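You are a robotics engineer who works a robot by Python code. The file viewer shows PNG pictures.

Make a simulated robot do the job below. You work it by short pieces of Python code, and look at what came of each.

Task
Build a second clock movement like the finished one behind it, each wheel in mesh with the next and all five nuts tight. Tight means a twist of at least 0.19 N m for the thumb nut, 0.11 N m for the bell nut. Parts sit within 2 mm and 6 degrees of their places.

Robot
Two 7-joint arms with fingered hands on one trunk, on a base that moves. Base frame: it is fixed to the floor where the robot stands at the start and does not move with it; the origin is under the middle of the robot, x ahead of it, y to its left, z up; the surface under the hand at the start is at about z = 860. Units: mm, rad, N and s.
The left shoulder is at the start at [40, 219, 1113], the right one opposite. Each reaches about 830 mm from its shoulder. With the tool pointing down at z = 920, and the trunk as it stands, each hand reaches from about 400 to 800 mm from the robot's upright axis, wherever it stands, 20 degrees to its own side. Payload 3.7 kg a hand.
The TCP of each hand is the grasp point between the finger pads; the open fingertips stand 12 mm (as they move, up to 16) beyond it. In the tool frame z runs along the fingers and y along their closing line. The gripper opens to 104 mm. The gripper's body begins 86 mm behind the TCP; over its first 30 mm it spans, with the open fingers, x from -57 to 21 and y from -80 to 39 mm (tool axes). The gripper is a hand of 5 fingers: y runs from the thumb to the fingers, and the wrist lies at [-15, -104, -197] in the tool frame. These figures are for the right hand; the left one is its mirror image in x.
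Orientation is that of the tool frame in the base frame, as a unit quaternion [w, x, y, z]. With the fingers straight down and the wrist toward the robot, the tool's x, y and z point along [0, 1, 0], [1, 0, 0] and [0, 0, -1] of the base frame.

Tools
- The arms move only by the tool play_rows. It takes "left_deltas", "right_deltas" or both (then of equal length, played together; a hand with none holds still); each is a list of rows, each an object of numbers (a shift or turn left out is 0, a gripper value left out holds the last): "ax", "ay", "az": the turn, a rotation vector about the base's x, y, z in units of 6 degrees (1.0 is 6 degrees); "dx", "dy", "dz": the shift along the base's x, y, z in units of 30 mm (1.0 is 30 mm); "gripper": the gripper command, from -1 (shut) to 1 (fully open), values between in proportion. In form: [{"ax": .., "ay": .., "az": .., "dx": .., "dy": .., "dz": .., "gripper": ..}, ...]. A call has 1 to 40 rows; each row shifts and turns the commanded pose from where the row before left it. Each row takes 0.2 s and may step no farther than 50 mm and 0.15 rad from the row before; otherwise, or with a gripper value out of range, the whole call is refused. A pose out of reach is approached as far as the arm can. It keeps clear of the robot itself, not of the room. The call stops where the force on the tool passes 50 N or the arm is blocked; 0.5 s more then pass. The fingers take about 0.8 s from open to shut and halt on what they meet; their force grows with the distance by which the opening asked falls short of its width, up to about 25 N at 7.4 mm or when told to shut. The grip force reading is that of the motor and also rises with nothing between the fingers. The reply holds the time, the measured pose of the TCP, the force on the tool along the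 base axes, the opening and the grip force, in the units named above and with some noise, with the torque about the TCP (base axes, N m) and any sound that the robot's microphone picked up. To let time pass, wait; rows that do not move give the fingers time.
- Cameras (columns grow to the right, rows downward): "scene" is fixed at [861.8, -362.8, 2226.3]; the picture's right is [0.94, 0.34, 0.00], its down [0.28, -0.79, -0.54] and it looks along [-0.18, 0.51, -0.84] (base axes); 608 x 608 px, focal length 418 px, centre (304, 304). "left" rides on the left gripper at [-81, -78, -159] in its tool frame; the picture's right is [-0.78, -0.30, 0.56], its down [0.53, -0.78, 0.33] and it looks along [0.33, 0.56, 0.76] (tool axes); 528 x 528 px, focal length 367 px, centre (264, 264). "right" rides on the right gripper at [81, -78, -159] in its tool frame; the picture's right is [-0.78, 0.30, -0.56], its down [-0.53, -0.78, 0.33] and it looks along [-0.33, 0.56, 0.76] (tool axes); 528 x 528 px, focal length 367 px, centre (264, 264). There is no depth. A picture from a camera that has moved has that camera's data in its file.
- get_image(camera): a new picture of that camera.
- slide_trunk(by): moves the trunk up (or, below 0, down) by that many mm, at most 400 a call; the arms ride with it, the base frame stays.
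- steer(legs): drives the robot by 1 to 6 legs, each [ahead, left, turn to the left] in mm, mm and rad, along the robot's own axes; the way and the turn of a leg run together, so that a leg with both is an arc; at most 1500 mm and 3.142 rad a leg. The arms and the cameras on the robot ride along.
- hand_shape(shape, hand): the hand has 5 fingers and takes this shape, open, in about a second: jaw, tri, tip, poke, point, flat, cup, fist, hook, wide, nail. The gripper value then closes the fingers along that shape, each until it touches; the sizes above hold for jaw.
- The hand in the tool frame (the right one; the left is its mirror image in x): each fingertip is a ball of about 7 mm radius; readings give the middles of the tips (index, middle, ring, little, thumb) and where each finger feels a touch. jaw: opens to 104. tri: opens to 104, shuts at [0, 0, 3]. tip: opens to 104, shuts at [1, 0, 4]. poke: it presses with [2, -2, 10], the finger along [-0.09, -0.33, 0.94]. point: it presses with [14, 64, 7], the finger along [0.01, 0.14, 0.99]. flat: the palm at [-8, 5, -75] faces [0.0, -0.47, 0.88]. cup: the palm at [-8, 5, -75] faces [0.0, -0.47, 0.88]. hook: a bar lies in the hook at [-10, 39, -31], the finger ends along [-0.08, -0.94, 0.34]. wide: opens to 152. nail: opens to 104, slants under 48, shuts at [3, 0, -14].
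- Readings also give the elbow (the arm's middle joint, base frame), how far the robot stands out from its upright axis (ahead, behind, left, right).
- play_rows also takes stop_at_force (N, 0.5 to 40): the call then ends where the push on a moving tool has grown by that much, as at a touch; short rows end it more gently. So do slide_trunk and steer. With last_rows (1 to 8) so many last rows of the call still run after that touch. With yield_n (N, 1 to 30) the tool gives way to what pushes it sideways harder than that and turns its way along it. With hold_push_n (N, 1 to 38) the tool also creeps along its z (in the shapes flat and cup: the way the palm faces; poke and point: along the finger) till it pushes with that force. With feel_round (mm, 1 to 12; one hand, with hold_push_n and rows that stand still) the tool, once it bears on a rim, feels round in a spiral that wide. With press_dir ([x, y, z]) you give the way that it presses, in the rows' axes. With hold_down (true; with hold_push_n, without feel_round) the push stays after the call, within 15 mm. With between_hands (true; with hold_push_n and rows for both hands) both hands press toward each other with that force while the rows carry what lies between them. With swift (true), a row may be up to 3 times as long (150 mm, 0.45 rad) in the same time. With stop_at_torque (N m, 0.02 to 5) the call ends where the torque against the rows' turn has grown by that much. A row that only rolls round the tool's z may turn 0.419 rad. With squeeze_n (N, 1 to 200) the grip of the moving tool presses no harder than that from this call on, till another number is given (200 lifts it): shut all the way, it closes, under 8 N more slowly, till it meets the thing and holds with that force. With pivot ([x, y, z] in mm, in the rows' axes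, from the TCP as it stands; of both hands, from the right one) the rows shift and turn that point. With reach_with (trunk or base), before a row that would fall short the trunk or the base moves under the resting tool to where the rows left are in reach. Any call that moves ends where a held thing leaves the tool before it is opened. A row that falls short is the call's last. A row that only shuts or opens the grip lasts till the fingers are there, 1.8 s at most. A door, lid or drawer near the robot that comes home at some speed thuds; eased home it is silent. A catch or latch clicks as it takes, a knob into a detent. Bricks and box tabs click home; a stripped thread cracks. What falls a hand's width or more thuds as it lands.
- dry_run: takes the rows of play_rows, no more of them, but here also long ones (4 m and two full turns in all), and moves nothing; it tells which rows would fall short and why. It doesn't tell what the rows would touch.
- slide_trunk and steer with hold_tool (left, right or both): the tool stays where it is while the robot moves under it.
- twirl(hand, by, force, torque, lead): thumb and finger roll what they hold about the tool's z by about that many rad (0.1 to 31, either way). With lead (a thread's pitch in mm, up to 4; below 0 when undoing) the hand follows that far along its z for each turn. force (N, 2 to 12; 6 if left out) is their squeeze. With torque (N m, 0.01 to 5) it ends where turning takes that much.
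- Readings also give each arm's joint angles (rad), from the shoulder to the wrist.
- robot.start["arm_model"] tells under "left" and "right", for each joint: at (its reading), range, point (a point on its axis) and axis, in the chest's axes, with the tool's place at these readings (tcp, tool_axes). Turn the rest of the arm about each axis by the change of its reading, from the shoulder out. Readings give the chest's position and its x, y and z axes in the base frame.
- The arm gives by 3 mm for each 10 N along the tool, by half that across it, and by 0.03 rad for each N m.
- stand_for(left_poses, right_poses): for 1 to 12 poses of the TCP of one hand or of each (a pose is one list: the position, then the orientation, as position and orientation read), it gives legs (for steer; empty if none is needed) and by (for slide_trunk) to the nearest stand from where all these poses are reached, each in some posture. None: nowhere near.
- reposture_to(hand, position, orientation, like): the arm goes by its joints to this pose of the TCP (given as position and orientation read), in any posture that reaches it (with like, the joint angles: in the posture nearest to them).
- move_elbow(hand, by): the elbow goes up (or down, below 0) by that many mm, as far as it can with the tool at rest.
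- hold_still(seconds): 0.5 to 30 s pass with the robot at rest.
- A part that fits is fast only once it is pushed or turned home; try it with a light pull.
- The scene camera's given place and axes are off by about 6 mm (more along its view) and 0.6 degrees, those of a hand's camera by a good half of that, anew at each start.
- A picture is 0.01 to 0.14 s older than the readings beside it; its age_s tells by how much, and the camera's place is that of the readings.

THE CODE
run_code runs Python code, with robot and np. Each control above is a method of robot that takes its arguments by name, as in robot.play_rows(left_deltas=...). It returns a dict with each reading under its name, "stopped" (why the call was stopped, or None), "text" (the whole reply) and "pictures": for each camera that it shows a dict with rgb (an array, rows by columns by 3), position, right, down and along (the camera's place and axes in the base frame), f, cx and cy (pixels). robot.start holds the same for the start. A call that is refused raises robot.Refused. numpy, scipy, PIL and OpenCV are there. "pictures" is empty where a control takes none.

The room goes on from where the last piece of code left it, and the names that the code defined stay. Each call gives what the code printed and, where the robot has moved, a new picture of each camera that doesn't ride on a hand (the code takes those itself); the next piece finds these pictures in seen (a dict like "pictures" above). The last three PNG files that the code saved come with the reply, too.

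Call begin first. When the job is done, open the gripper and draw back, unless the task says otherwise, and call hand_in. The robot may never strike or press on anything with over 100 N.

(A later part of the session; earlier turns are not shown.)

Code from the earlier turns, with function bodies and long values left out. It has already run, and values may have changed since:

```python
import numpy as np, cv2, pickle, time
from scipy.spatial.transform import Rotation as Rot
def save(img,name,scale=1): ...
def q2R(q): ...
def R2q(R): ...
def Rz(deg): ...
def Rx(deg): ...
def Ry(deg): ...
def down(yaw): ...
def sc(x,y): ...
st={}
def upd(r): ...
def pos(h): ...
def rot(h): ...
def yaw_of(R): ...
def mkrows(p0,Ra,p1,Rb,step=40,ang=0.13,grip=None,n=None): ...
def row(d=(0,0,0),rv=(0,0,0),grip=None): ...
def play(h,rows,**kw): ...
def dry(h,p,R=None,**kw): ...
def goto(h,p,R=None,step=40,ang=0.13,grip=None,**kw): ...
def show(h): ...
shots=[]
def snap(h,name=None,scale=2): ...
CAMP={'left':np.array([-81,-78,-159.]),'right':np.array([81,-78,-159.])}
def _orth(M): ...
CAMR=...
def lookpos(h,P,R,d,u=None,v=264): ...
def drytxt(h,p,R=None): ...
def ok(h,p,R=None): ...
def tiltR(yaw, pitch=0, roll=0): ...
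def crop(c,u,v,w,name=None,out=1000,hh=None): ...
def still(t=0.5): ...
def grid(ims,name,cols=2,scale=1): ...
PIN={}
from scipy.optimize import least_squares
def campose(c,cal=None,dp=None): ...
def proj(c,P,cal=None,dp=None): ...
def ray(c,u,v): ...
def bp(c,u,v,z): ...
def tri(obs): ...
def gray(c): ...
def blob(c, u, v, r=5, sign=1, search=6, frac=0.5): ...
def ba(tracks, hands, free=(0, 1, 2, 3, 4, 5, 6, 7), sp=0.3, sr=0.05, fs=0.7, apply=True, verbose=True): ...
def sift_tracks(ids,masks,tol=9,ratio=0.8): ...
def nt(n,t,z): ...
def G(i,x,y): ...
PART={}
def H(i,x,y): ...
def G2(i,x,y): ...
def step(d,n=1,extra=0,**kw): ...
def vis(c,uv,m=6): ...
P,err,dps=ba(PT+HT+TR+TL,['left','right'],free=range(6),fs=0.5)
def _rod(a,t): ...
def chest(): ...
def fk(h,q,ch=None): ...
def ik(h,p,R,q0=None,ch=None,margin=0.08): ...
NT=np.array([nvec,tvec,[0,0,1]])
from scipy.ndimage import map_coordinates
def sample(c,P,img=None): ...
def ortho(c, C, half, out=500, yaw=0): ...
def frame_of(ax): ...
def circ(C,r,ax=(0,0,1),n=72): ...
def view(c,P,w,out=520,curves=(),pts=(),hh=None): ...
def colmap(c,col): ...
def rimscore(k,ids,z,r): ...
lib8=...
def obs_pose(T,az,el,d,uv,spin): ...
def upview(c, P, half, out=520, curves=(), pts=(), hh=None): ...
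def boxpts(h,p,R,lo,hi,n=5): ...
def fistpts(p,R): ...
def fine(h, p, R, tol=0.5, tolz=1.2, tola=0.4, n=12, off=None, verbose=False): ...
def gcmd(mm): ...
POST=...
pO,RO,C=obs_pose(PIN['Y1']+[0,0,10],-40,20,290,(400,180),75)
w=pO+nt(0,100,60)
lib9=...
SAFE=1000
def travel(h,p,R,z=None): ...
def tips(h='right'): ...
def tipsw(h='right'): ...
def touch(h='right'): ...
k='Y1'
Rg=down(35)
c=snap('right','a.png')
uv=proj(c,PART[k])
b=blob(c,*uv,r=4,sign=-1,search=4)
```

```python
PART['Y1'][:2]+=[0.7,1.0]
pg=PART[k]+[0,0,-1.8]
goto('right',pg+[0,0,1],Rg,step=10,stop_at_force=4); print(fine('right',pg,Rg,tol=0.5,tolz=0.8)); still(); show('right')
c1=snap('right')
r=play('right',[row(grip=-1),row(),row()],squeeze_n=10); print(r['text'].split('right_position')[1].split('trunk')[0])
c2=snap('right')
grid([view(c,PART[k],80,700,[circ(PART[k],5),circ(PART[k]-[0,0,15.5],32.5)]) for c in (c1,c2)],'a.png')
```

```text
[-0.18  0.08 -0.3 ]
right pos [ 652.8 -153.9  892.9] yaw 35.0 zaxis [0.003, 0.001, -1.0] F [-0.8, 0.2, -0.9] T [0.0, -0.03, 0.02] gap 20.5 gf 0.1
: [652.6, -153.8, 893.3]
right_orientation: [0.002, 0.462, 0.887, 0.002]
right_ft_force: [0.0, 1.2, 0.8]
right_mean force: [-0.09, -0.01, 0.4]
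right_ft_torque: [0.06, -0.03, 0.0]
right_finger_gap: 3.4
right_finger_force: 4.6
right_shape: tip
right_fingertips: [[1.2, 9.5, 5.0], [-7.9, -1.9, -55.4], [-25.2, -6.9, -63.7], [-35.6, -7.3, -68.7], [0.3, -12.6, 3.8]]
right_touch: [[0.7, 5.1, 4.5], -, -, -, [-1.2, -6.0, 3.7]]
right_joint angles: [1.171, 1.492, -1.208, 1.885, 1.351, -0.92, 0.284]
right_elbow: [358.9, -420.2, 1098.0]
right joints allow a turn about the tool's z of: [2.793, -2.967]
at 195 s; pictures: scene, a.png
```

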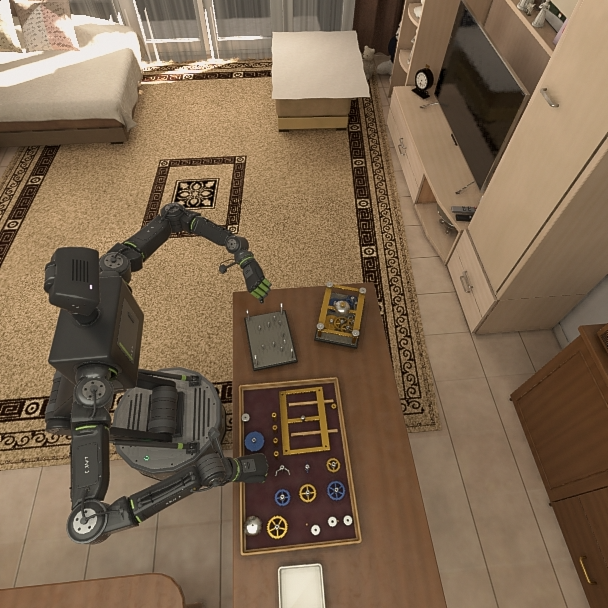

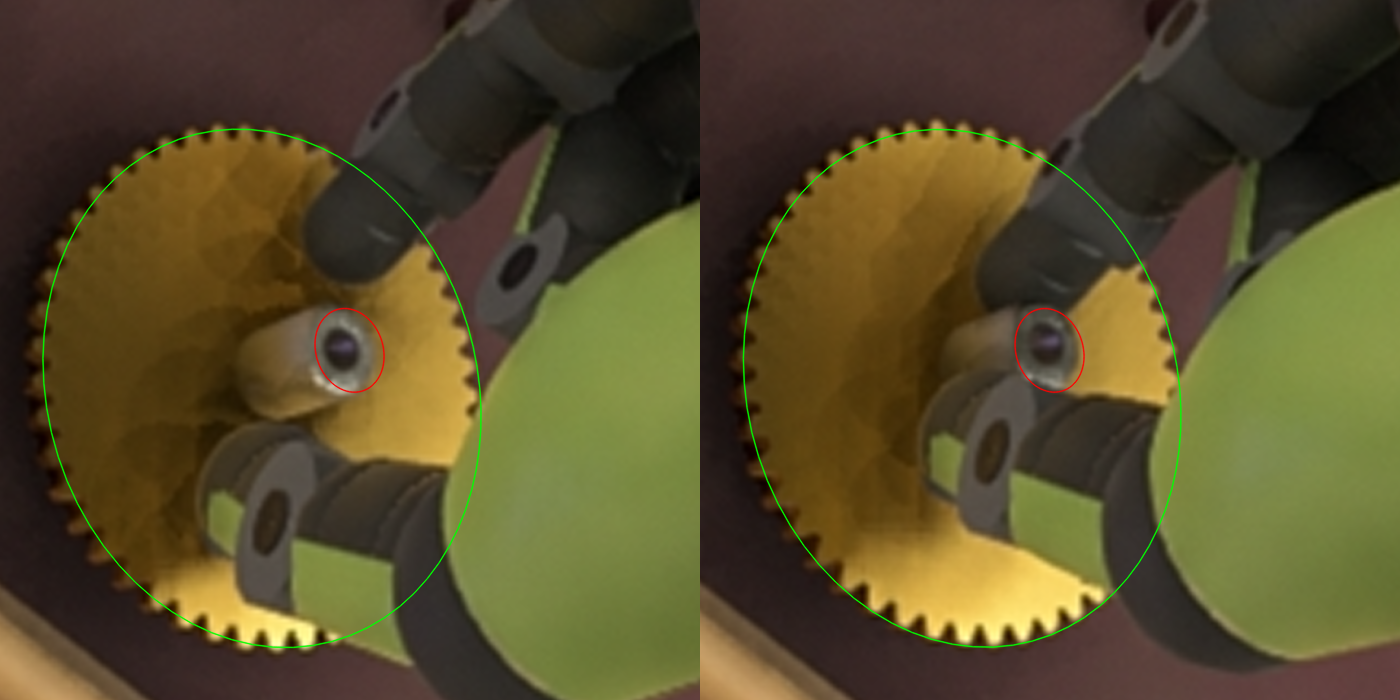

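```python
still(); show('right'); print(touch())
r=play('right',[row([0,0,3])]*8,stop_at_force=8); still(); show('right'); print(touch(),st['right_mean force'])
c3=snap('right')
r=play('right',[row([0,0,10])]*8); still(1); show('right'); print(touch(),st['right_mean force'])
c4=snap('right')
def TW(c,q): return c['tp']+c['tR']@np.asarray(q,float)
grid([view(c,TW(c,[0,0,0]),80,520,[circ(TW(c,[0,0,-0.5]),5),circ(TW(c,[0,0,15]),32.5)]) for c in (c2,c3,c4)],'a.png',3)
save(c4['rgb'],'b.png',2)
```

```text
right pos [ 652.7 -153.7  893.3] yaw 35.1 zaxis [0.004, 0.003, -1.0] F [-0.6, -0.8, 0.3] T [0.01, -0.02, 0.03] gap 3.3 gf 4.6
{'right_touch': [[0.7, 5.4, 4.7], None, None, None, [-0.7, -5.8, 2.7]]}
right pos [ 651.4 -154.2  917. ] yaw 35.0 zaxis [0.003, 0.001, -1.0] F [0.4, 0.1, -1.5] T [0.03, 0.04, -0.01] gap 3.5 gf 9.9
{'right_touch': [[0.6, 5.2, 3.7], None, None, None, [-0.8, -6.0, 2.6]]} [-0.28, -0.08, -1.4]
right pos [ 654.  -154.5  996.2] yaw 35.0 zaxis [0.003, 0.001, -1.0] F [0.2, -0.5, -1.5] T [0.02, -0.02, 0.01] gap 3.5 gf 9.9
{'right_touch': [[-0.2, 5.2, 4.2], None, None, None, [-1.0, -5.9, 3.0]]} [-0.05, 0.06, -1.64]
at 201 s; pictures: scene, a.png, b.png
```

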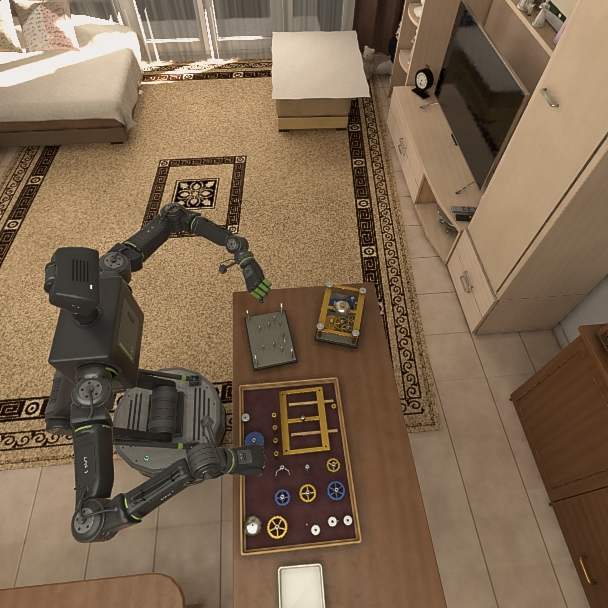

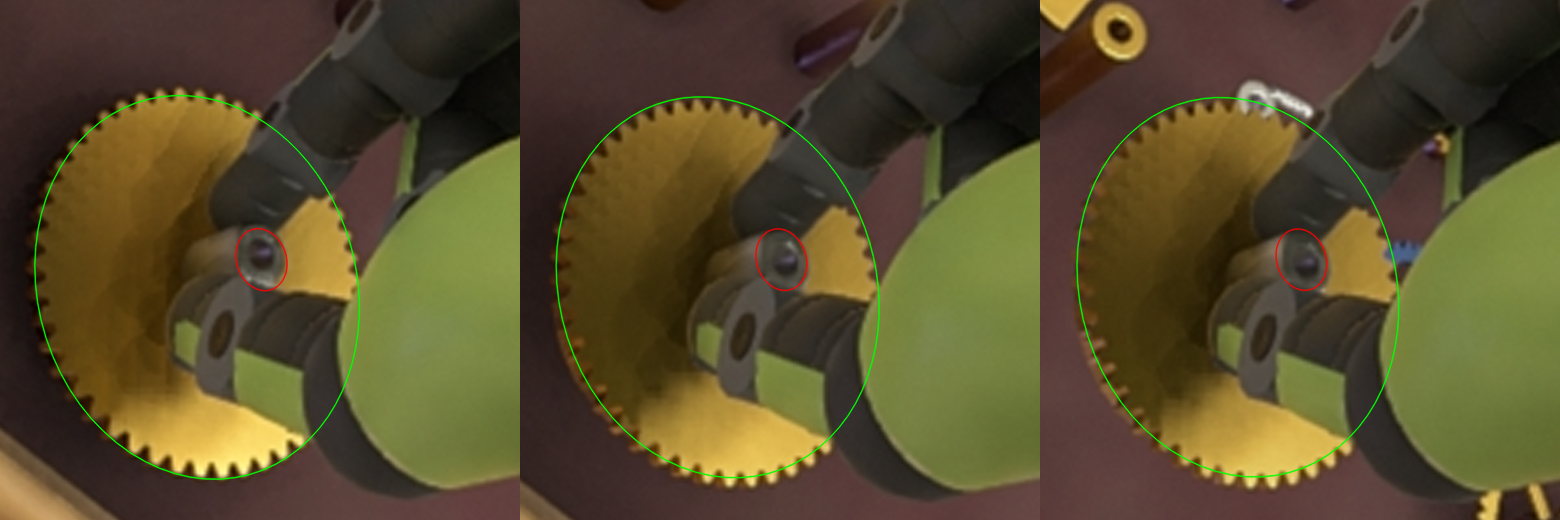

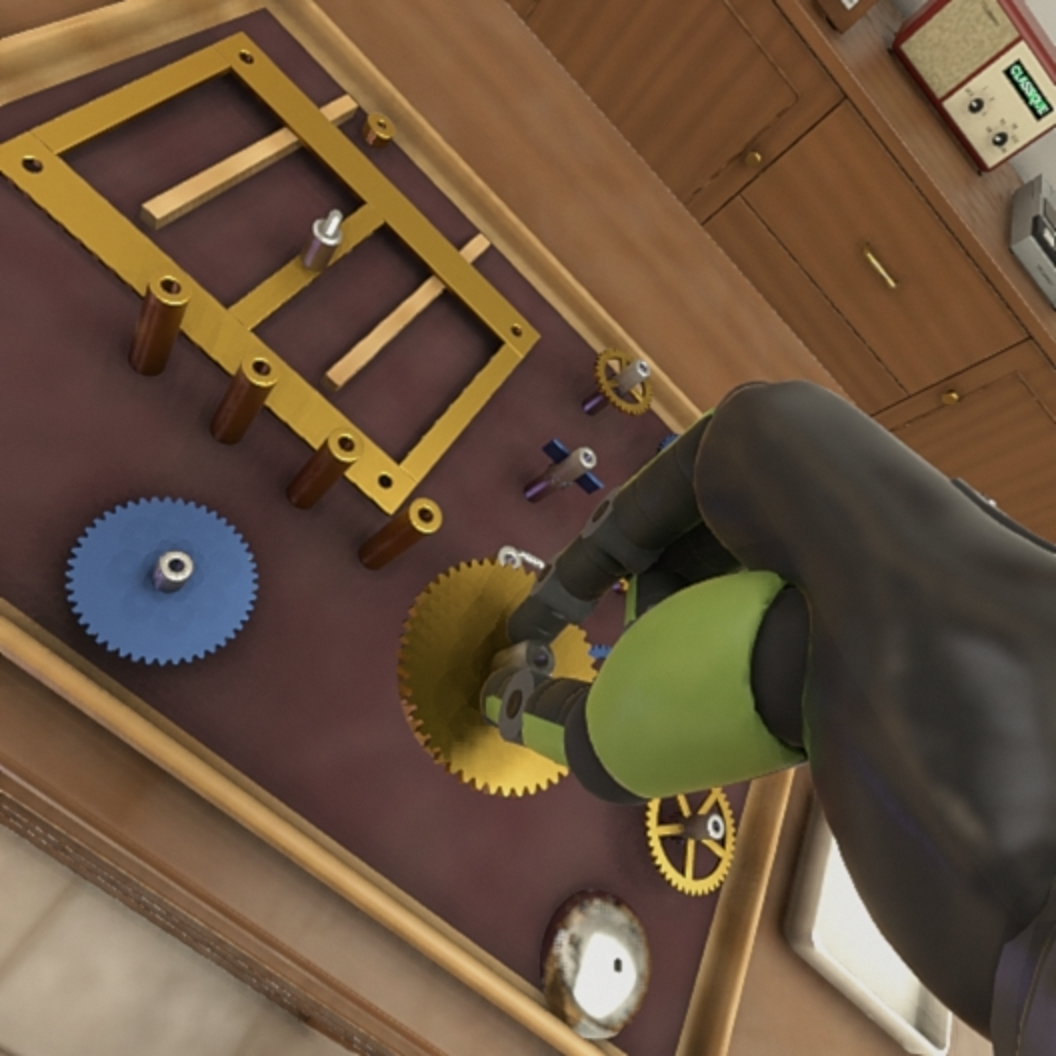

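```python
def both():
    still(); a=snap('left'); b=snap('right'); a['rp']=b['rp']=pos('right'); a['rR']=b['rR']=rot('right'); return a,b
def RW(c,q): return c['rp']+np.asarray(q,float)@c['rR'].T
pm=PIN['Y1']+[0,0,65]
travel('right',pm,down(0)); a1,b1=both(); print(st['right_joint angles'])
goto('right',pm,down(80),ang=0.1); a2,b2=both(); show('right'); print(touch())
def tc(c,q,r): return circ(RW(c,q),r,c['rR'][:,2])
grid([upview(c,RW(c,[0,0,15]),45,780,[tc(c,[0,-0.5,-0.5],5),tc(c,[0,-0.5,15],32.5),tc(c,[0,-.5,26.5],25)]) for c in (a1,a2)],'a.png')
save(b2['rgb'],'b.png',2)
```

```text
goto off [-2.25 -1.4   1.48] 0.4725417827372487
[1.777, 0.192, -1.611, 1.648, 1.148, -1.754, 1.84]
goto off [2.85 2.4  1.28] 0.3461302074813798
right pos [517.9 236.3 976.4] yaw 79.6 zaxis [0.002, -0.0, -1.0] F [-0.6, -0.3, -2.0] T [0.01, -0.01, -0.03] gap 3.7 gf 10.2
{'right_touch': [[-0.3, 4.4, 3.9], None, None, None, [-1.2, -6.4, 3.1]]}
at 211 s; pictures: scene, a.png, b.png
```

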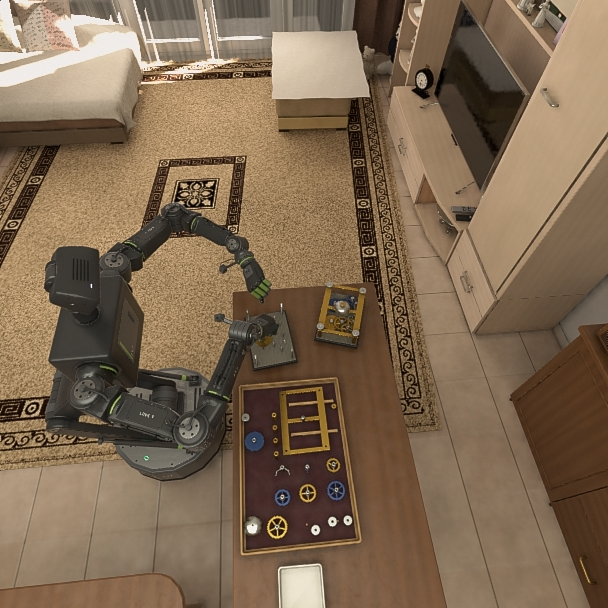

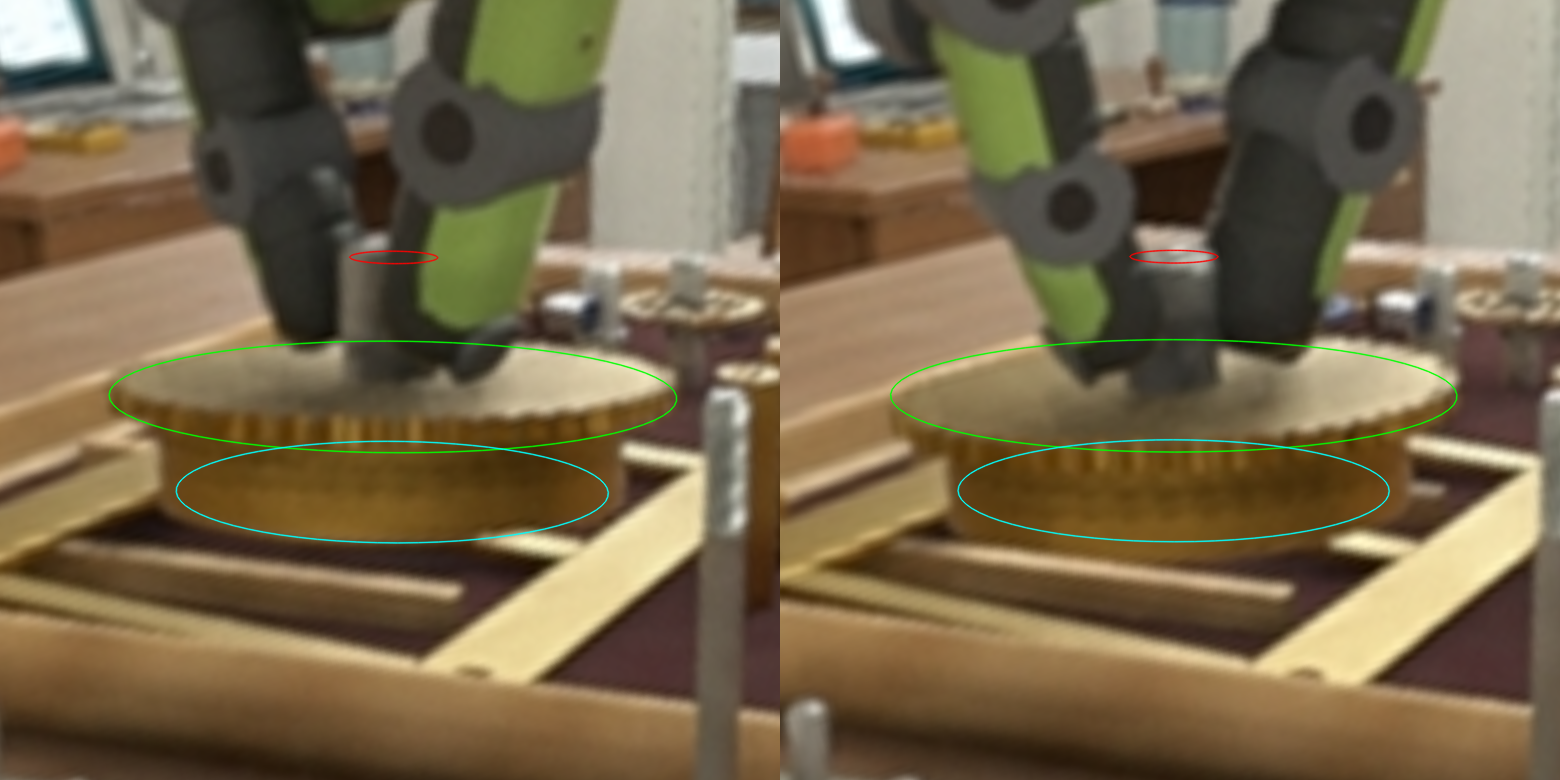

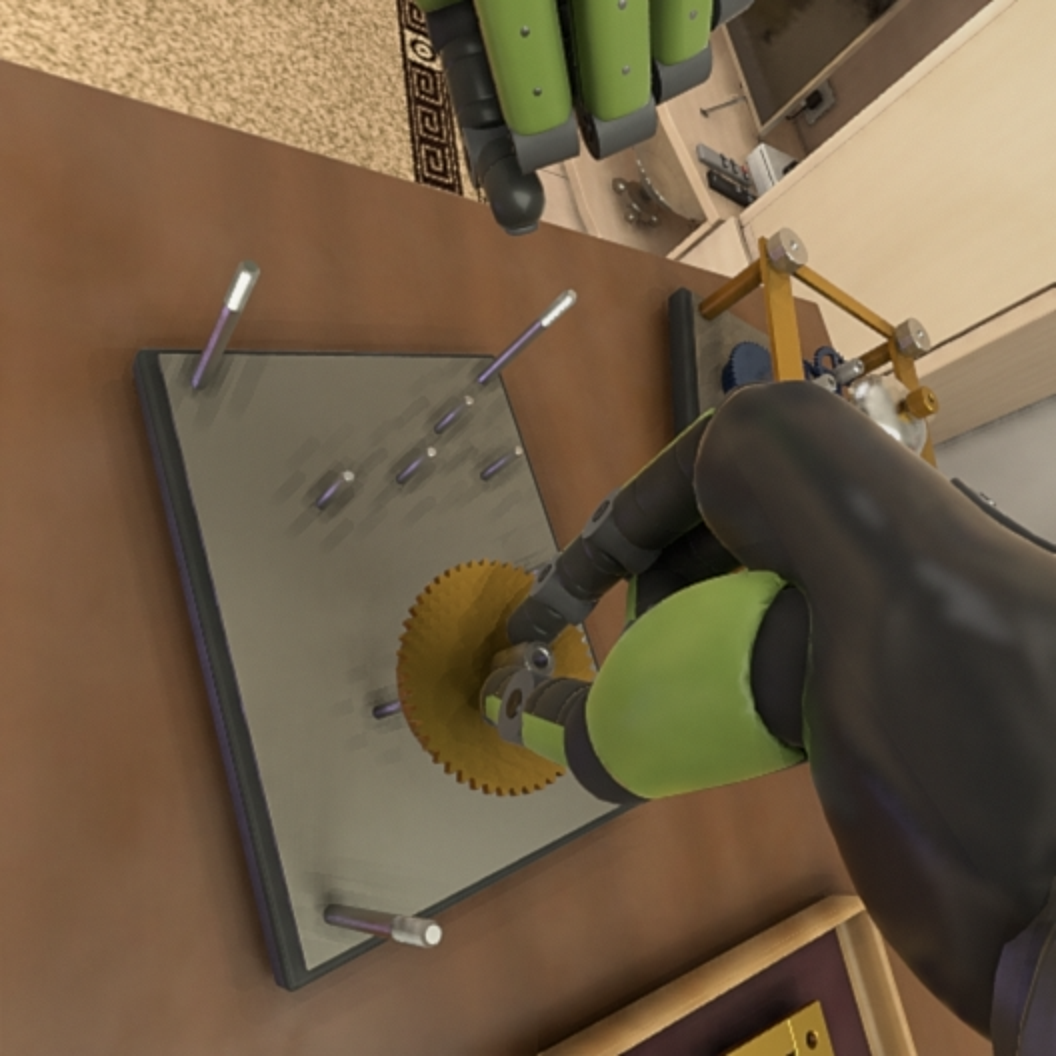

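```python
lib10=r'''
def colm(c,col):
    im=np.asarray(c['rgb'],np.float32); r,g,b=im[...,0],im[...,1],im[...,2]; s=r+g+b+30
    if col=='Y': return (g-b)/s
    return (b-r)/s
def teeth(c,C,r,col):
    a=sample(c,circ(C,r,n=1024)[:-1],gray(c)); F=np.abs(np.fft.rfft((a-a.mean())))
    return int(20+np.argmax(F[20:80])),F[20:80].max()/np.median(F[20:80])
def gear_sd(c,pix,O,ax,ph,W):
    # signed distance (mm, <0 inside) to the wheel's outline for pixel rays; O = arbor top, ax = up axis
    p=campose(c)[0]; d=pix; e1,e2,e3=frame_of(ax); out=None
    for z in (W['z'],W['z']+W['th']/2,W['z']+W['th']):
        Cc=O-e3*z; t=((Cc-p)@e3)/(d@e3); Q=p+d*t[:,None]-Cc; x=Q@e1;y=Q@e2; rr=np.hypot(x,y); th=np.arctan2(y,x)
        s=rr-(W['r']+W['a']*np.clip(1.25*np.cos(W['N']*th-ph),-1,1))
        out=s if out is None else np.minimum(out,s)
    return out
def fit_wheel(c,O,ax,W,col,free_r=False,fix_tilt=False,hole=None,verbose=True,zprior=1.5):
    O=np.array(O,float); ax=np.array(ax,float); W=dict(W); M=colm(c,col); im=np.asarray(c['rgb'],np.float32)
    vv,uu=np.mgrid[:528,:528]; 
    u0,v0=proj(c,O); box=(np.abs(uu-u0)<120)&(np.abs(vv-v0)<120)
    if c['hand']=='right':
        occ=np.zeros((528,528),np.uint8); cv2.fillPoly(occ,[np.array(HANDPOLY)],1); box&=occ==0
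    uu=uu[box];vv=vv[box]; D=ray(c,uu+.5,vv+.5); m=M[box]
    W0=dict(W,a=0); ph=0
    def un(x):
        return O+x[:3],Rot.from_rotvec([np.radians(x[3]),np.radians(x[4]),0]).apply(ax),x[5],dict(W,r=W['r']+x[6])
    x=np.zeros(7)
    for soft,band,usea in ((1.0,4.5,0),(0.5,3.2,1),(0.3,2.6,1)):
        o,a,ph,w=un(x); s=gear_sd(c,D,o,a,0,dict(w,a=0)); sel=np.abs(s)<band; d=D[sel]; mm=m[sel]; s=s[sel]
        ang=np.arctan2(vv[sel]-vv[sel].mean(),uu[sel]-uu[sel].mean())
        lo=np.percentile(mm[s>band*0.55],50); hi=np.percentile(mm[s<-band*0.55],25)
        y=np.clip((mm-lo)/(hi-lo),0,1)
        def f(x):
            o,a,ph,w=un(x); 
            if not usea: w['a']=0
            s=gear_sd(c,d,o,a,ph,w); e=(1/(1+np.exp(np.clip(s/soft*2,-30,30)))-y)
            pr=[x[2]/zprior,x[6]/(1 if free_r else 0.001),x[3]/(0.001 if fix_tilt else 8),x[4]/(0.001 if fix_tilt else 8)]
            if hole is not None: pr+=list((proj(c,o)-hole)/0.3)
            return np.concatenate([e,pr])
        if usea and soft==0.5: x[5]=min(np.arange(0,6.28,0.4),key=lambda p:(f(np.r_[x[:5],p,x[6]])**2).sum())
        r=least_squares(f,x,diff_step=None,x_scale=1,method='trf',loss='soft_l1',f_scale=0.5,jac='3-point'); x=r.x
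    o,a,ph,w=un(x)
    if verbose: print('fit rms %.3f'%np.sqrt(np.mean(r.fun**2)),'r %.2f'%w['r'],'lo,hi %.2f %.2f'%(lo,hi))
    return o,a,ph,w
def gear_curve(o,a,ph,W,dz=0):
    e1,e2,e3=frame_of(a); th=np.linspace(0,2*np.pi,W['N']*12+1); r=W['r']+W['a']*np.clip(1.25*np.cos(W['N']*th-ph),-1,1)
    return o-e3*(W['z']+dz)+r[:,None]*(np.cos(th)[:,None]*e1+np.sin(th)[:,None]*e2)
HANDPOLY=[(528,180),(340,180),(290,250),(250,300),(250,325),(283,310),(300,310),(300,335),(262,336),(238,338),(236,362),(258,378),(283,392),(320,415),(528,528)]
'''
open('/workdir/lib10.py','w').write(lib10); exec(lib10)
for kk,i,r in [('Y1',17,32),('B1',c4['id'],30),('Y2',19,27.5),('Y3',19,24),('Y4',17,19.5),('B2',19,26),('B3',19,22)]:
    res=[(teeth(shots[i],PART[kk]-[0,0,dz],rr,kk[0]),dz,rr) for dz in (14,15,16,17) for rr in np.arange(r-2,r+1.5,0.5)]
    print(kk,sorted(res,key=lambda t:-t[0][1])[:2])
```

```text
Y1 [((48, np.float32(67.46193)), 14, np.float64(32.5)), ((49, np.float32(63.32586)), 15, np.float64(33.0))]
B1 [((45, np.float32(69.18642)), 14, np.float64(30.5)), ((45, np.float32(63.00559)), 14, np.float64(30.0))]
Y2 [((42, np.float32(84.4664)), 15, np.float64(27.5)), ((42, np.float32(75.97313)), 15, np.float64(28.0))]
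Y3 [((36, np.float32(93.92493)), 15, np.float64(24.0)), ((36, np.float32(74.81107)), 15, np.float64(23.5))]
Y4 [((30, np.float32(49.824455)), 14, np.float64(20.0)), ((30, np.float32(38.649567)), 14, np.float64(20.5))]
B2 [((38, np.float32(34.449684)), 16, np.float64(24.5)), ((40, np.float32(33.407352)), 14, np.float64(26.5))]
B3 [((33, np.float32(86.08216)), 15, np.float64(21.5)), ((33, np.float32(80.07443)), 14, np.float64(21.5))]
at 211 s; pictures: none, as the robot has not moved
```

```python
MM=1.347
WH={k:dict(N=N,r=MM*N/2-0.2,a=1.2,z=14.5,th=3.0) for k,N in dict(Y1=48,Y2=42,Y3=36,Y4=30,B1=45,B2=39,B3=33).items()}
def tool_of(c,o,a): return c['tR'].T@(o-c['tp']),c['tR'].T@a
t0=time.time(); ims=[]
o,a,ph,w=fit_wheel(c1,PART['Y1'],[0,0,1],WH['Y1'],'Y',free_r=True,zprior=0.7); print(o,a,tool_of(c1,o,a))
ims.append(view(c1,o,80,520,[gear_curve(o,a,ph,w),circ(o,5,a)]))
for c in (c4,b2):
    o,a,ph,w2=fit_wheel(c,TW(c,[0,0,0]),[0,0,1],w,'Y'); q,qa=tool_of(c,o,a); print(q,np.degrees(qa))
    ims.append(view(c,o,80,520,[gear_curve(o,a,ph,w),circ(o,5,a)]))
print(time.time()-t0)
grid(ims,'a.png',3)
def wcurves(o,a,W,L,rb): return [circ(o,5,a),circ(o-a*W['z'],W['r']+1,a),circ(o-a*(W['z']+3),W['r']+1,a),circ(o-a*L,rb,a)]
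grid([upview(c,RW(c,[0,0,15]),45,780,wcurves(RW(c,q),c['rR']@qa,w,27,27)) for c in (a1,a2)],'b.png')
```

```text
fit rms 0.238 r 32.48 lo,hi 0.02 0.19
[ 652.13 -153.13  894.36] [0.02 0.02 1.  ] (array([ 1.02, -0.11, -1.46]), array([ 0.  ,  0.03, -1.  ]))
fit rms 0.235 r 32.48 lo,hi 0.01 0.19
[-1.92  0.42  1.48] [ -1.35   2.49 -57.23]
fit rms 0.224 r 32.48 lo,hi 0.06 0.20
[-4.25  4.15  6.86] [ -1.76   2.5  -57.21]
2.114722728729248
at 211 s; pictures: a.png, b.png
```

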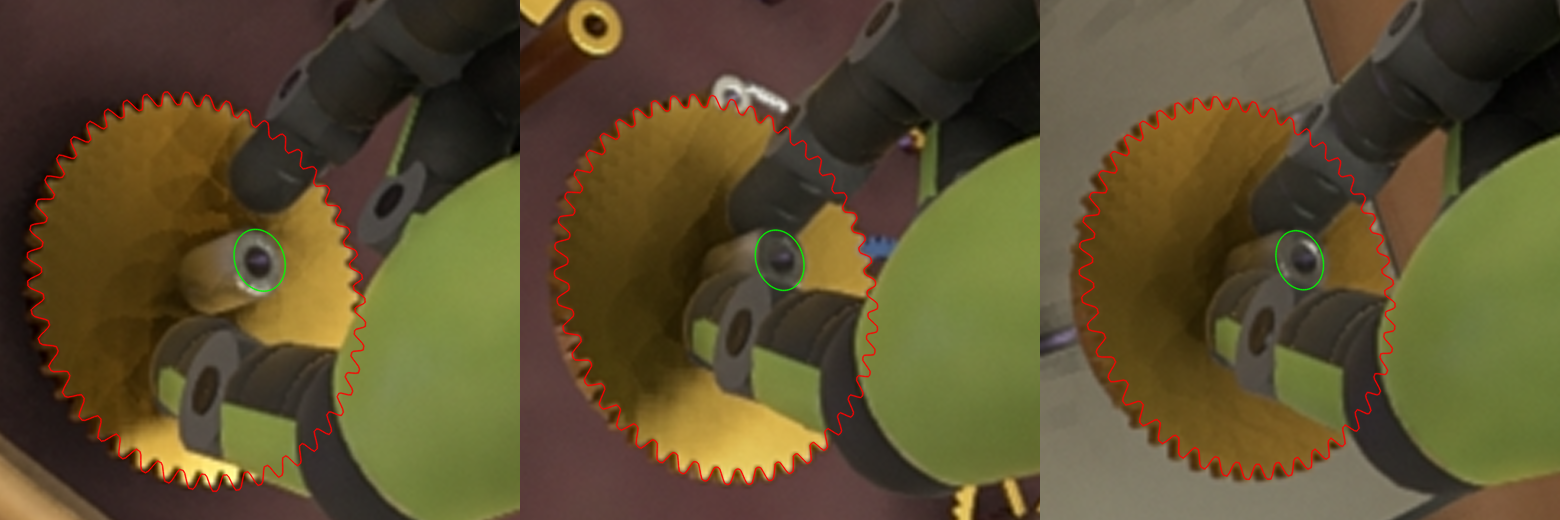

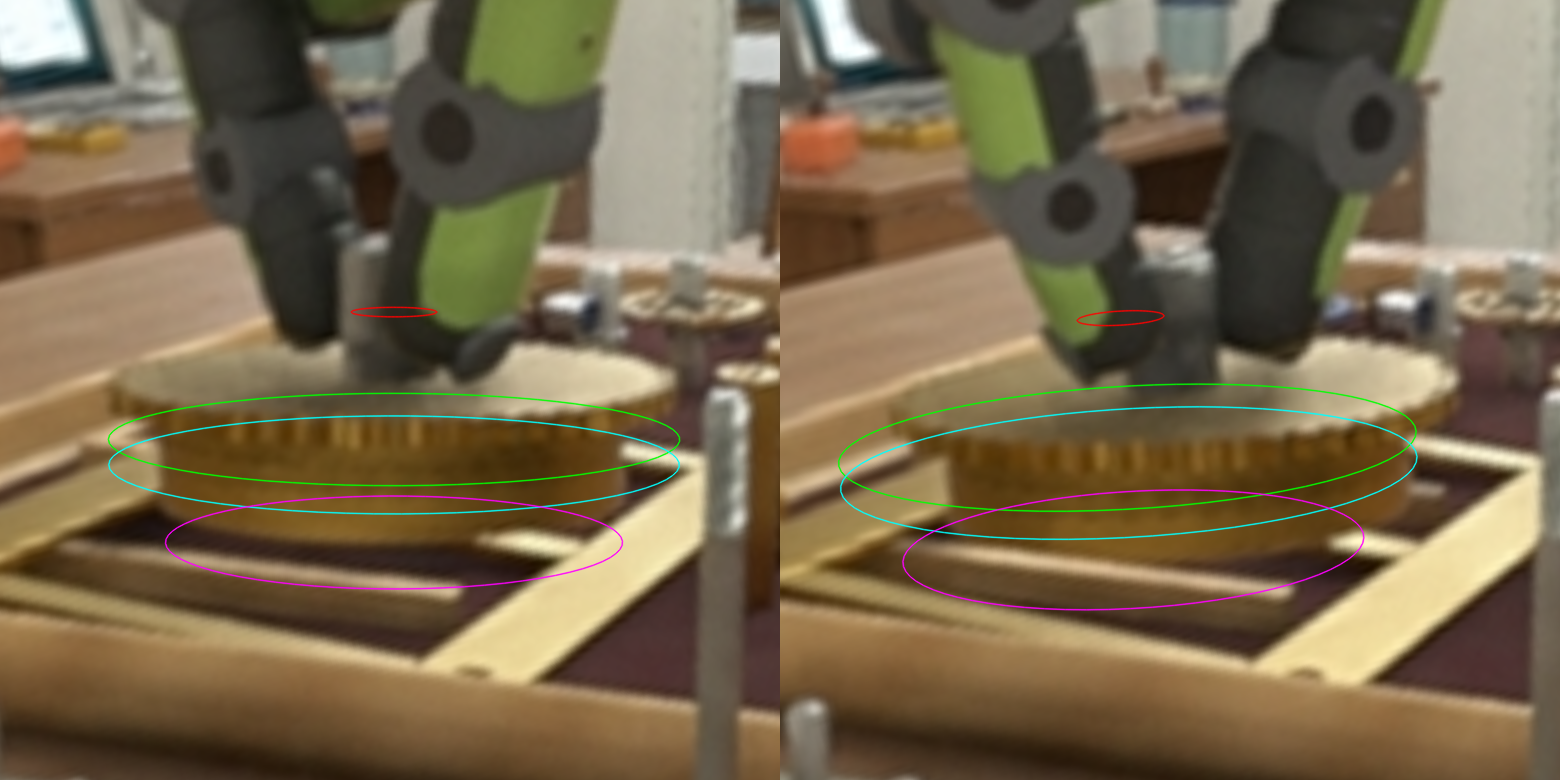

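```python
lib11=r'''
def contour(p,O,ax,model,caps,step=0.8):
    # visible edge points of a stack of cylinders; model rows: r,z0,z1,flags
    v=p-O; ec=v-ax*(v@ax); D=np.linalg.norm(ec); ec/=D; el=np.cross(ax,ec); L=[];T=[];Wt=[]
    for r,z0,z1,fl in model:
        w=2.0 if 'w' in fl else 1.0
        if 'l' in fl:
            zs=np.arange(z0+step/2,z1,step)
            for sg in(-1,1):
                q=r*(sg*np.sqrt(max(0,1-(r/D)**2))*el+r/D*ec)
                for z in zs: L.append(q-ax*z);T.append(ax);Wt.append(w*1.5)
        n=max(8,int(2*np.pi*r/step/1.5)); a=(np.arange(n)+.5)*2*np.pi/n
        for z,f in((z0,'t'),(z1,'b')):
            if f in fl:
                for t in a:
                    if f=='b' and np.cos(t)<0: continue
                    L.append(r*(np.cos(t)*ec+np.sin(t)*el)-ax*z);T.append(-np.sin(t)*ec+np.cos(t)*el);Wt.append(1.0)
    L=np.array(L);T=np.array(T);Wt=np.array(Wt); d=v-L; d/=np.linalg.norm(d,axis=1)[:,None]
    s=np.arange(0.6,70,0.7); Q=L[:,None]+d[:,None]*s[None,:,None]; zz=-(Q@ax); rr=np.linalg.norm(Q+zz[...,None]*ax,axis=-1); hid=np.zeros(len(L),bool)
    for r,z0,z1,fl in model:
        if 'h' not in fl: hid|=((rr<r-0.35)&(zz>z0+0.15)&(zz<z1-0.15)).any(1)
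    Qw=Q+O
    for a,b,r in caps:
        t=np.clip((Qw-a)@(b-a)/((b-a)@(b-a)),0,1); hid|=(np.linalg.norm(Qw-a-t[...,None]*(b-a),axis=-1)<r).any(1)
    return L[~hid],T[~hid],Wt[~hid]
def fingercaps(tp):
    i,t=np.array(tp[0],float),np.array(tp[4],float)
    return [(i,i+[1,9,-15],7.6),(i+[1,9,-15],i+[3,18,-45],10),(t,t+[3,-9,-17],8),(t+[3,-9,-17],t+[6,-22,-55],11)]
def both():
    still(); a=snap('left'); b=snap('right')
    for c in(a,b): c['rp']=pos('right'); c['rR']=rot('right'); c['rt']=st['right_fingertips']
    return a,b
def RW(c,q): return c['rp']+np.asarray(q,float)@c['rR'].T
def _axr(x): return Rot.from_rotvec([np.radians(x[0]),np.radians(x[1]),0])
def edge_fit(views,models,q0,a0,sp=(2,2,2),sa=4,extra=None,world=False,verbose=True,rng=(4,3,2,1.5,1.5)):
    # pose (top point q, up axis a) in the right tool frame (or the world)
    q=np.array(q0,float); a=np.array(a0,float)/np.linalg.norm(a0); x=np.zeros(5); ims=[cv2.GaussianBlur(np.sqrt(np.asarray(c['rgb'],np.float32)+10),(0,0),0.6) for c in views]
    tf=[(np.zeros(3),np.eye(3)) if world else (c['rp'],c['rR']) for c in views]
    for R_ in rng:
        obs=[]; qc=q+x[:3]; Rc=_axr(x[3:]); ac=Rc.apply(a)
        for c,im,m,(tp,tR) in zip(views,ims,models,tf):
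            caps=[] if world else fingercaps(c.get('rt',st['right_fingertips']))
            L,T,Wt=contour(tR.T@(campose(c)[0]-tp),qc,ac,m,caps)
            uv=proj(c,tp+(qc+L)@tR.T); t=proj(c,tp+(qc+L+T*0.05)@tR.T)-uv; t/=np.linalg.norm(t,axis=1)[:,None]+1e-9; n=np.stack([-t[:,1],t[:,0]],1)
            s=np.arange(-R_-.5,R_+.51,0.25); prof=0
            for k_ in(-1,0,1):
                S=uv[:,None]+n[:,None]*s[None,:,None]+t[:,None]*k_-.5
                prof=prof+np.stack([map_coordinates(im[...,k],[S[...,1],S[...,0]],order=1,mode='nearest') for k in range(3)],-1)/3
            g=prof[:,4:]-prof[:,:-4]; gm=g.mean(-1,keepdims=True); g=np.sqrt(gm[...,0]**2+4*((g-gm)**2).sum(-1)); s=s[2:-2]
            j=np.argmax(g*np.exp(-0.5*(s/(R_*0.9))**2),1); 
            for _ in range(3):
                jj=np.clip(j,1,len(s)-2); ar=np.arange(len(j)); j=jj+np.argmax(np.stack([g[ar,jj-1],g[ar,jj],g[ar,jj+1]],1),1)-1
            okk=(j>0)&(j<len(s)-1)&(uv>3).all(1)&(uv<525).all(1); wt=np.clip(g[np.arange(len(j)),j]/0.8,0,1)*okk*Wt
            obs.append((Rc.inv().apply(L),uv+n*s[j][:,None],n,np.sqrt(wt)))
        def f(x):
            out=[]; R=_axr(x[3:])
            for c,(tp,tR),(L,uv,n,w) in zip(views,tf,obs):
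                e=((proj(c,tp+(q+x[:3]+R.apply(L))@tR.T)-uv)*n).sum(1)/0.6; out.append(w*np.sign(e)*np.sqrt(np.log1p(e*e))*0.6)
            out+= [x[:3]/np.array(sp),x[3:]/sa]
            if extra: out.append(extra(q+x[:3],R.apply(a)))
            return np.concatenate(out)
        x=least_squares(f,x,jac='3-point').x
    q=q+x[:3]; a=_axr(x[3:]).apply(a)
    if verbose: print('top',q,'lean deg',np.degrees(a[:2]))
    return q,a
def mcurves(o,a,model): 
    out=[]
    for r,z0,z1,fl in model:
        if 't' in fl: out.append(circ(o-a*z0,r,a))
        if 'b' in fl: out.append(circ(o-a*z1,r,a))
    return out
def dots(c,o,a,model,half,out,caps=(),ctr=None,hh=None,pts=()):
    L,T,W=contour(campose(c)[0],o,a,model,caps,step=1.2); ctr=o-a*15 if ctr is None else ctr
    im=upview(c,ctr,half,out,hh=hh,pts=pts); p=campose(c)[0]; los=ctr-p; D=np.linalg.norm(los); los/=D; r=np.cross(los,[0,0,1]);r/=np.linalg.norm(r);dn=np.cross(los,r); s=out/(2*half); hh=half if hh is None else hh
    d=o+L-p; w=d@los
    for x,y in zip((d@r*D/w+half)*s-.5,(d@dn*D/w+hh)*s-.5): cv2.circle(im,(int(x*16),int(y*16)),14,(255,0,0),-1,cv2.LINE_AA,4)
    return im
def hdots(c,q,a,model,half=42,out=520,dz=15,hh=None,pts=()):
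    caps=[(RW(c,u),RW(c,v),r) for u,v,r in fingercaps(c.get('rt',st['right_fingertips']))]
    return dots(c,RW(c,q),c['rR']@a,model,half,out,caps,RW(c,q-a*dz),hh,pts)
'''
open('/workdir/lib11.py','w').write(lib11); exec(lib11)
mY1=[(5,0,15,'lt'),(33.2,15,18.5,'ltb'),(26.7,18.5,27,'lbw')]
mY1o=[(5,0,15,'lt'),(2.9,0,0.1,'th'),(33.2,15,18.5,'')]
q,a=edge_fit([a1,a2,b1,b2],[mY1,mY1,mY1o,mY1o],[0,-0.5,-1.3],[-0.025,0.05,-1])
grid([hdots(a1,q,a,mY1),hdots(a2,q,a,mY1),hdots(b2,q,a,[mY1o[0],mY1o[1],(33.2,15,18.5,'t')])],'a.png',3)
```

```text
top [ 0.18  0.57 -1.61] lean deg [-1.06  3.11]
at 211 s; pictures: a.png
```

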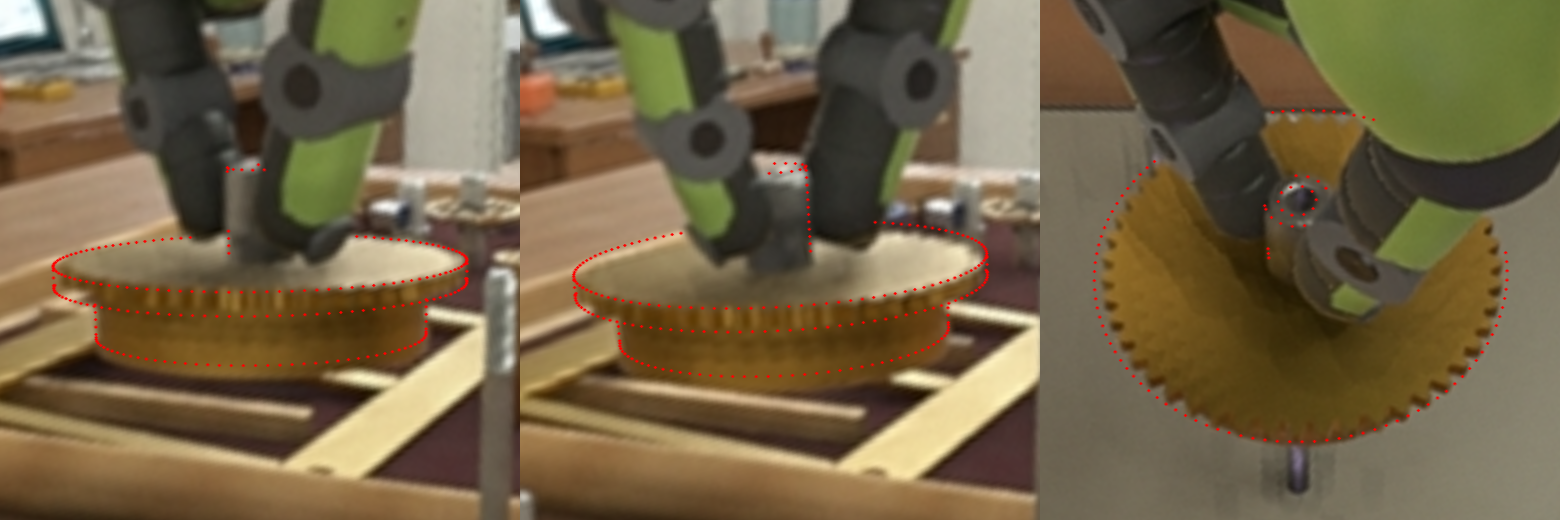

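```python
mY1=[(5,0,15,'lt'),(33.2,15,19,'ltb'),(26.7,19,29,'lbw')]
q,a=edge_fit([a1,a2,b1,b2],[mY1,mY1,mY1o,mY1o],q,a)
lib12=r'''
def uprightR(yaw,a):
    R=down(yaw); v=R@a; rv=np.cross(v,[0,0,1]); s=np.linalg.norm(rv)
    return (Rot.from_rotvec(rv/s*np.arcsin(s)).as_matrix()@R) if s>1e-9 else R
def pinmodel(r=2.0,L=26): return [(r,1.2,L,'l'),(r*0.6,0,1.2,'t')]
def bottom(): return pos('right')+rot('right')@HB
def hover(P,dz,R,tol=0.4,tolz=1.2,n=14):
    p=P+[0,0,dz]-R@HB
    if np.linalg.norm(p-pos('right'))>5 or np.linalg.norm(Rot.from_matrix(R@rot('right').T).as_rotvec())>0.02: play('right',mkrows(pos('right'),rot('right'),p,R,step=8,ang=0.08))
    return fine('right',p,R,tol=tol,tolz=tolz,off=HB,n=n)
def pinoff(c,P,r=2.0,z0=1.5,L=24):
    # sideways offset (mm, to the right as seen) of a vertical rod from where P puts it
    p=campose(c)[0]; los=(P-p)*[1,1,0]; los/=np.linalg.norm(los); rt=np.cross(los,[0,0,1])
    s=np.arange(-r-3.5,r+3.51,0.1); zs=np.arange(z0,L,0.5)
    im=np.sqrt(sample(c,P+s[None,:,None]*rt-zs[:,None,None]*np.array([0,0,1]))+10)
    g=np.linalg.norm(im[:,6:]-im[:,:-6],axis=-1).mean(0); s=s[3:-3]; k=int(round(2*r/0.1))
    sc=np.sqrt(g[:-k]*g[k:]); j=np.argmax(sc*np.exp(-0.5*((s[:-k]+r)/2.5)**2)); return s[j]+r,rt
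'''
open('/workdir/lib12.py','w').write(lib12); exec(lib12)
HB=q-a*29; Rp=uprightR(80,a); Pn=PIN['Y1']
print(hover(Pn,15,Rp,tol=1)); print(hover(Pn,4,Rp)); a3,b3=both(); print(bottom()-Pn,rot('right')@a)
for c in(a3,b3): print(pinoff(c,Pn,2.5,z0=3 if c is a3 else 20,L=25))
q3,a_3=edge_fit([a3,b3],[mY1,mY1o],q,a,sp=(1,1,1),sa=1); print(q3-a_3*29-HB)
pl=[Pn,Pn-[0,0,13],Pn-[0,0,26],bottom()]
grid([hdots(a3,q,a,mY1,45,780,25,pts=pl),hdots(b3,q,a,mY1,45,780,25,pts=pl)],'a.png')
```

```text
top [ 0.01  0.72 -1.47] lean deg [-1.09  3.08]
[ 0.56 -0.73  0.01]
[-0.14 -0.13 -0.99]
[0.34 0.13 5.19] [-0.  0.  1.]
(np.float64(0.39999999999998614), array([-0.65, -0.76,  0.  ]))
(np.float64(0.39999999999998614), array([ 0.59, -0.81,  0.  ]))
top [-0.42  0.42 -1.38] lean deg [-1.15  1.79]
[-0.4   0.36  0.12]
at 215 s; pictures: scene, a.png
```

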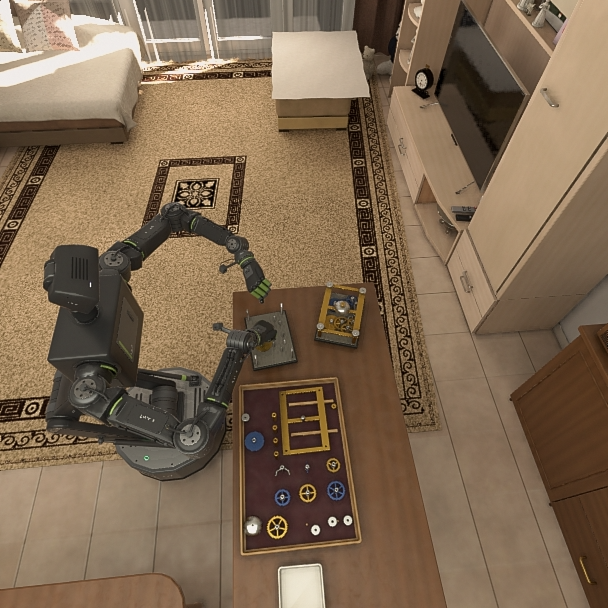

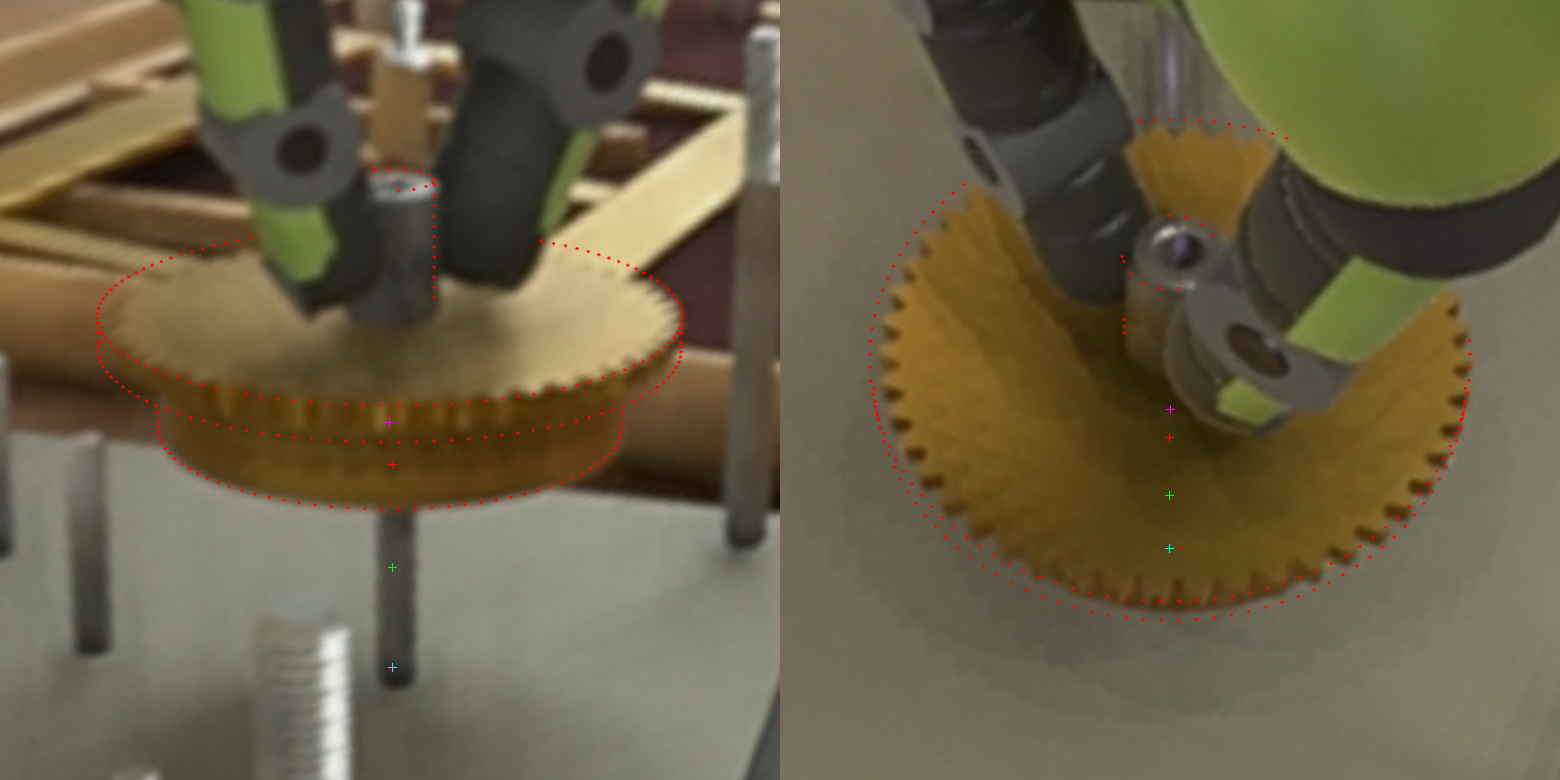

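```python
Pn=PIN['Y1']+[-0.35,-0.05,0]
print(hover(Pn,2,Rp,tol=0.4))
for i in range(6):
    r=play('right',[row([0,0,-0.75])]*2+[row()]*3,stop_at_force=3)
    print(bottom()-Pn,st['right_mean force'],st['right_touch'][0],st['right_touch'][4])
    if r['stopped'] or st['right_mean force'][2]>0.5: break
a3,b3=both()
pl=[Pn,Pn-[0,0,13],Pn-[0,0,26],bottom()]
grid([hdots(a3,q,a,mY1,45,600,25,pts=pl),hdots(b3,q,a,mY1,45,600,25,pts=pl)],'a.png')
```

```text
[-0.09  0.22 -0.79]
[0.99 0.18 1.49] [0.19, -0.09, -1.24] [0.2, 5.3, 4.6] [-0.6, -6.0, 2.1]
STOPPED: stopped in row 3 (right hand): the force on the tool changed by as much as was asked; the commanded pose now lies on the row's line, as far along as the tool got
[0.48 0.42 1.49] [0.19, -0.09, -1.24] [-0.4, 4.9, 3.7] [-0.7, -5.4, 3.1]
at 231 s; pictures: scene, a.png
```

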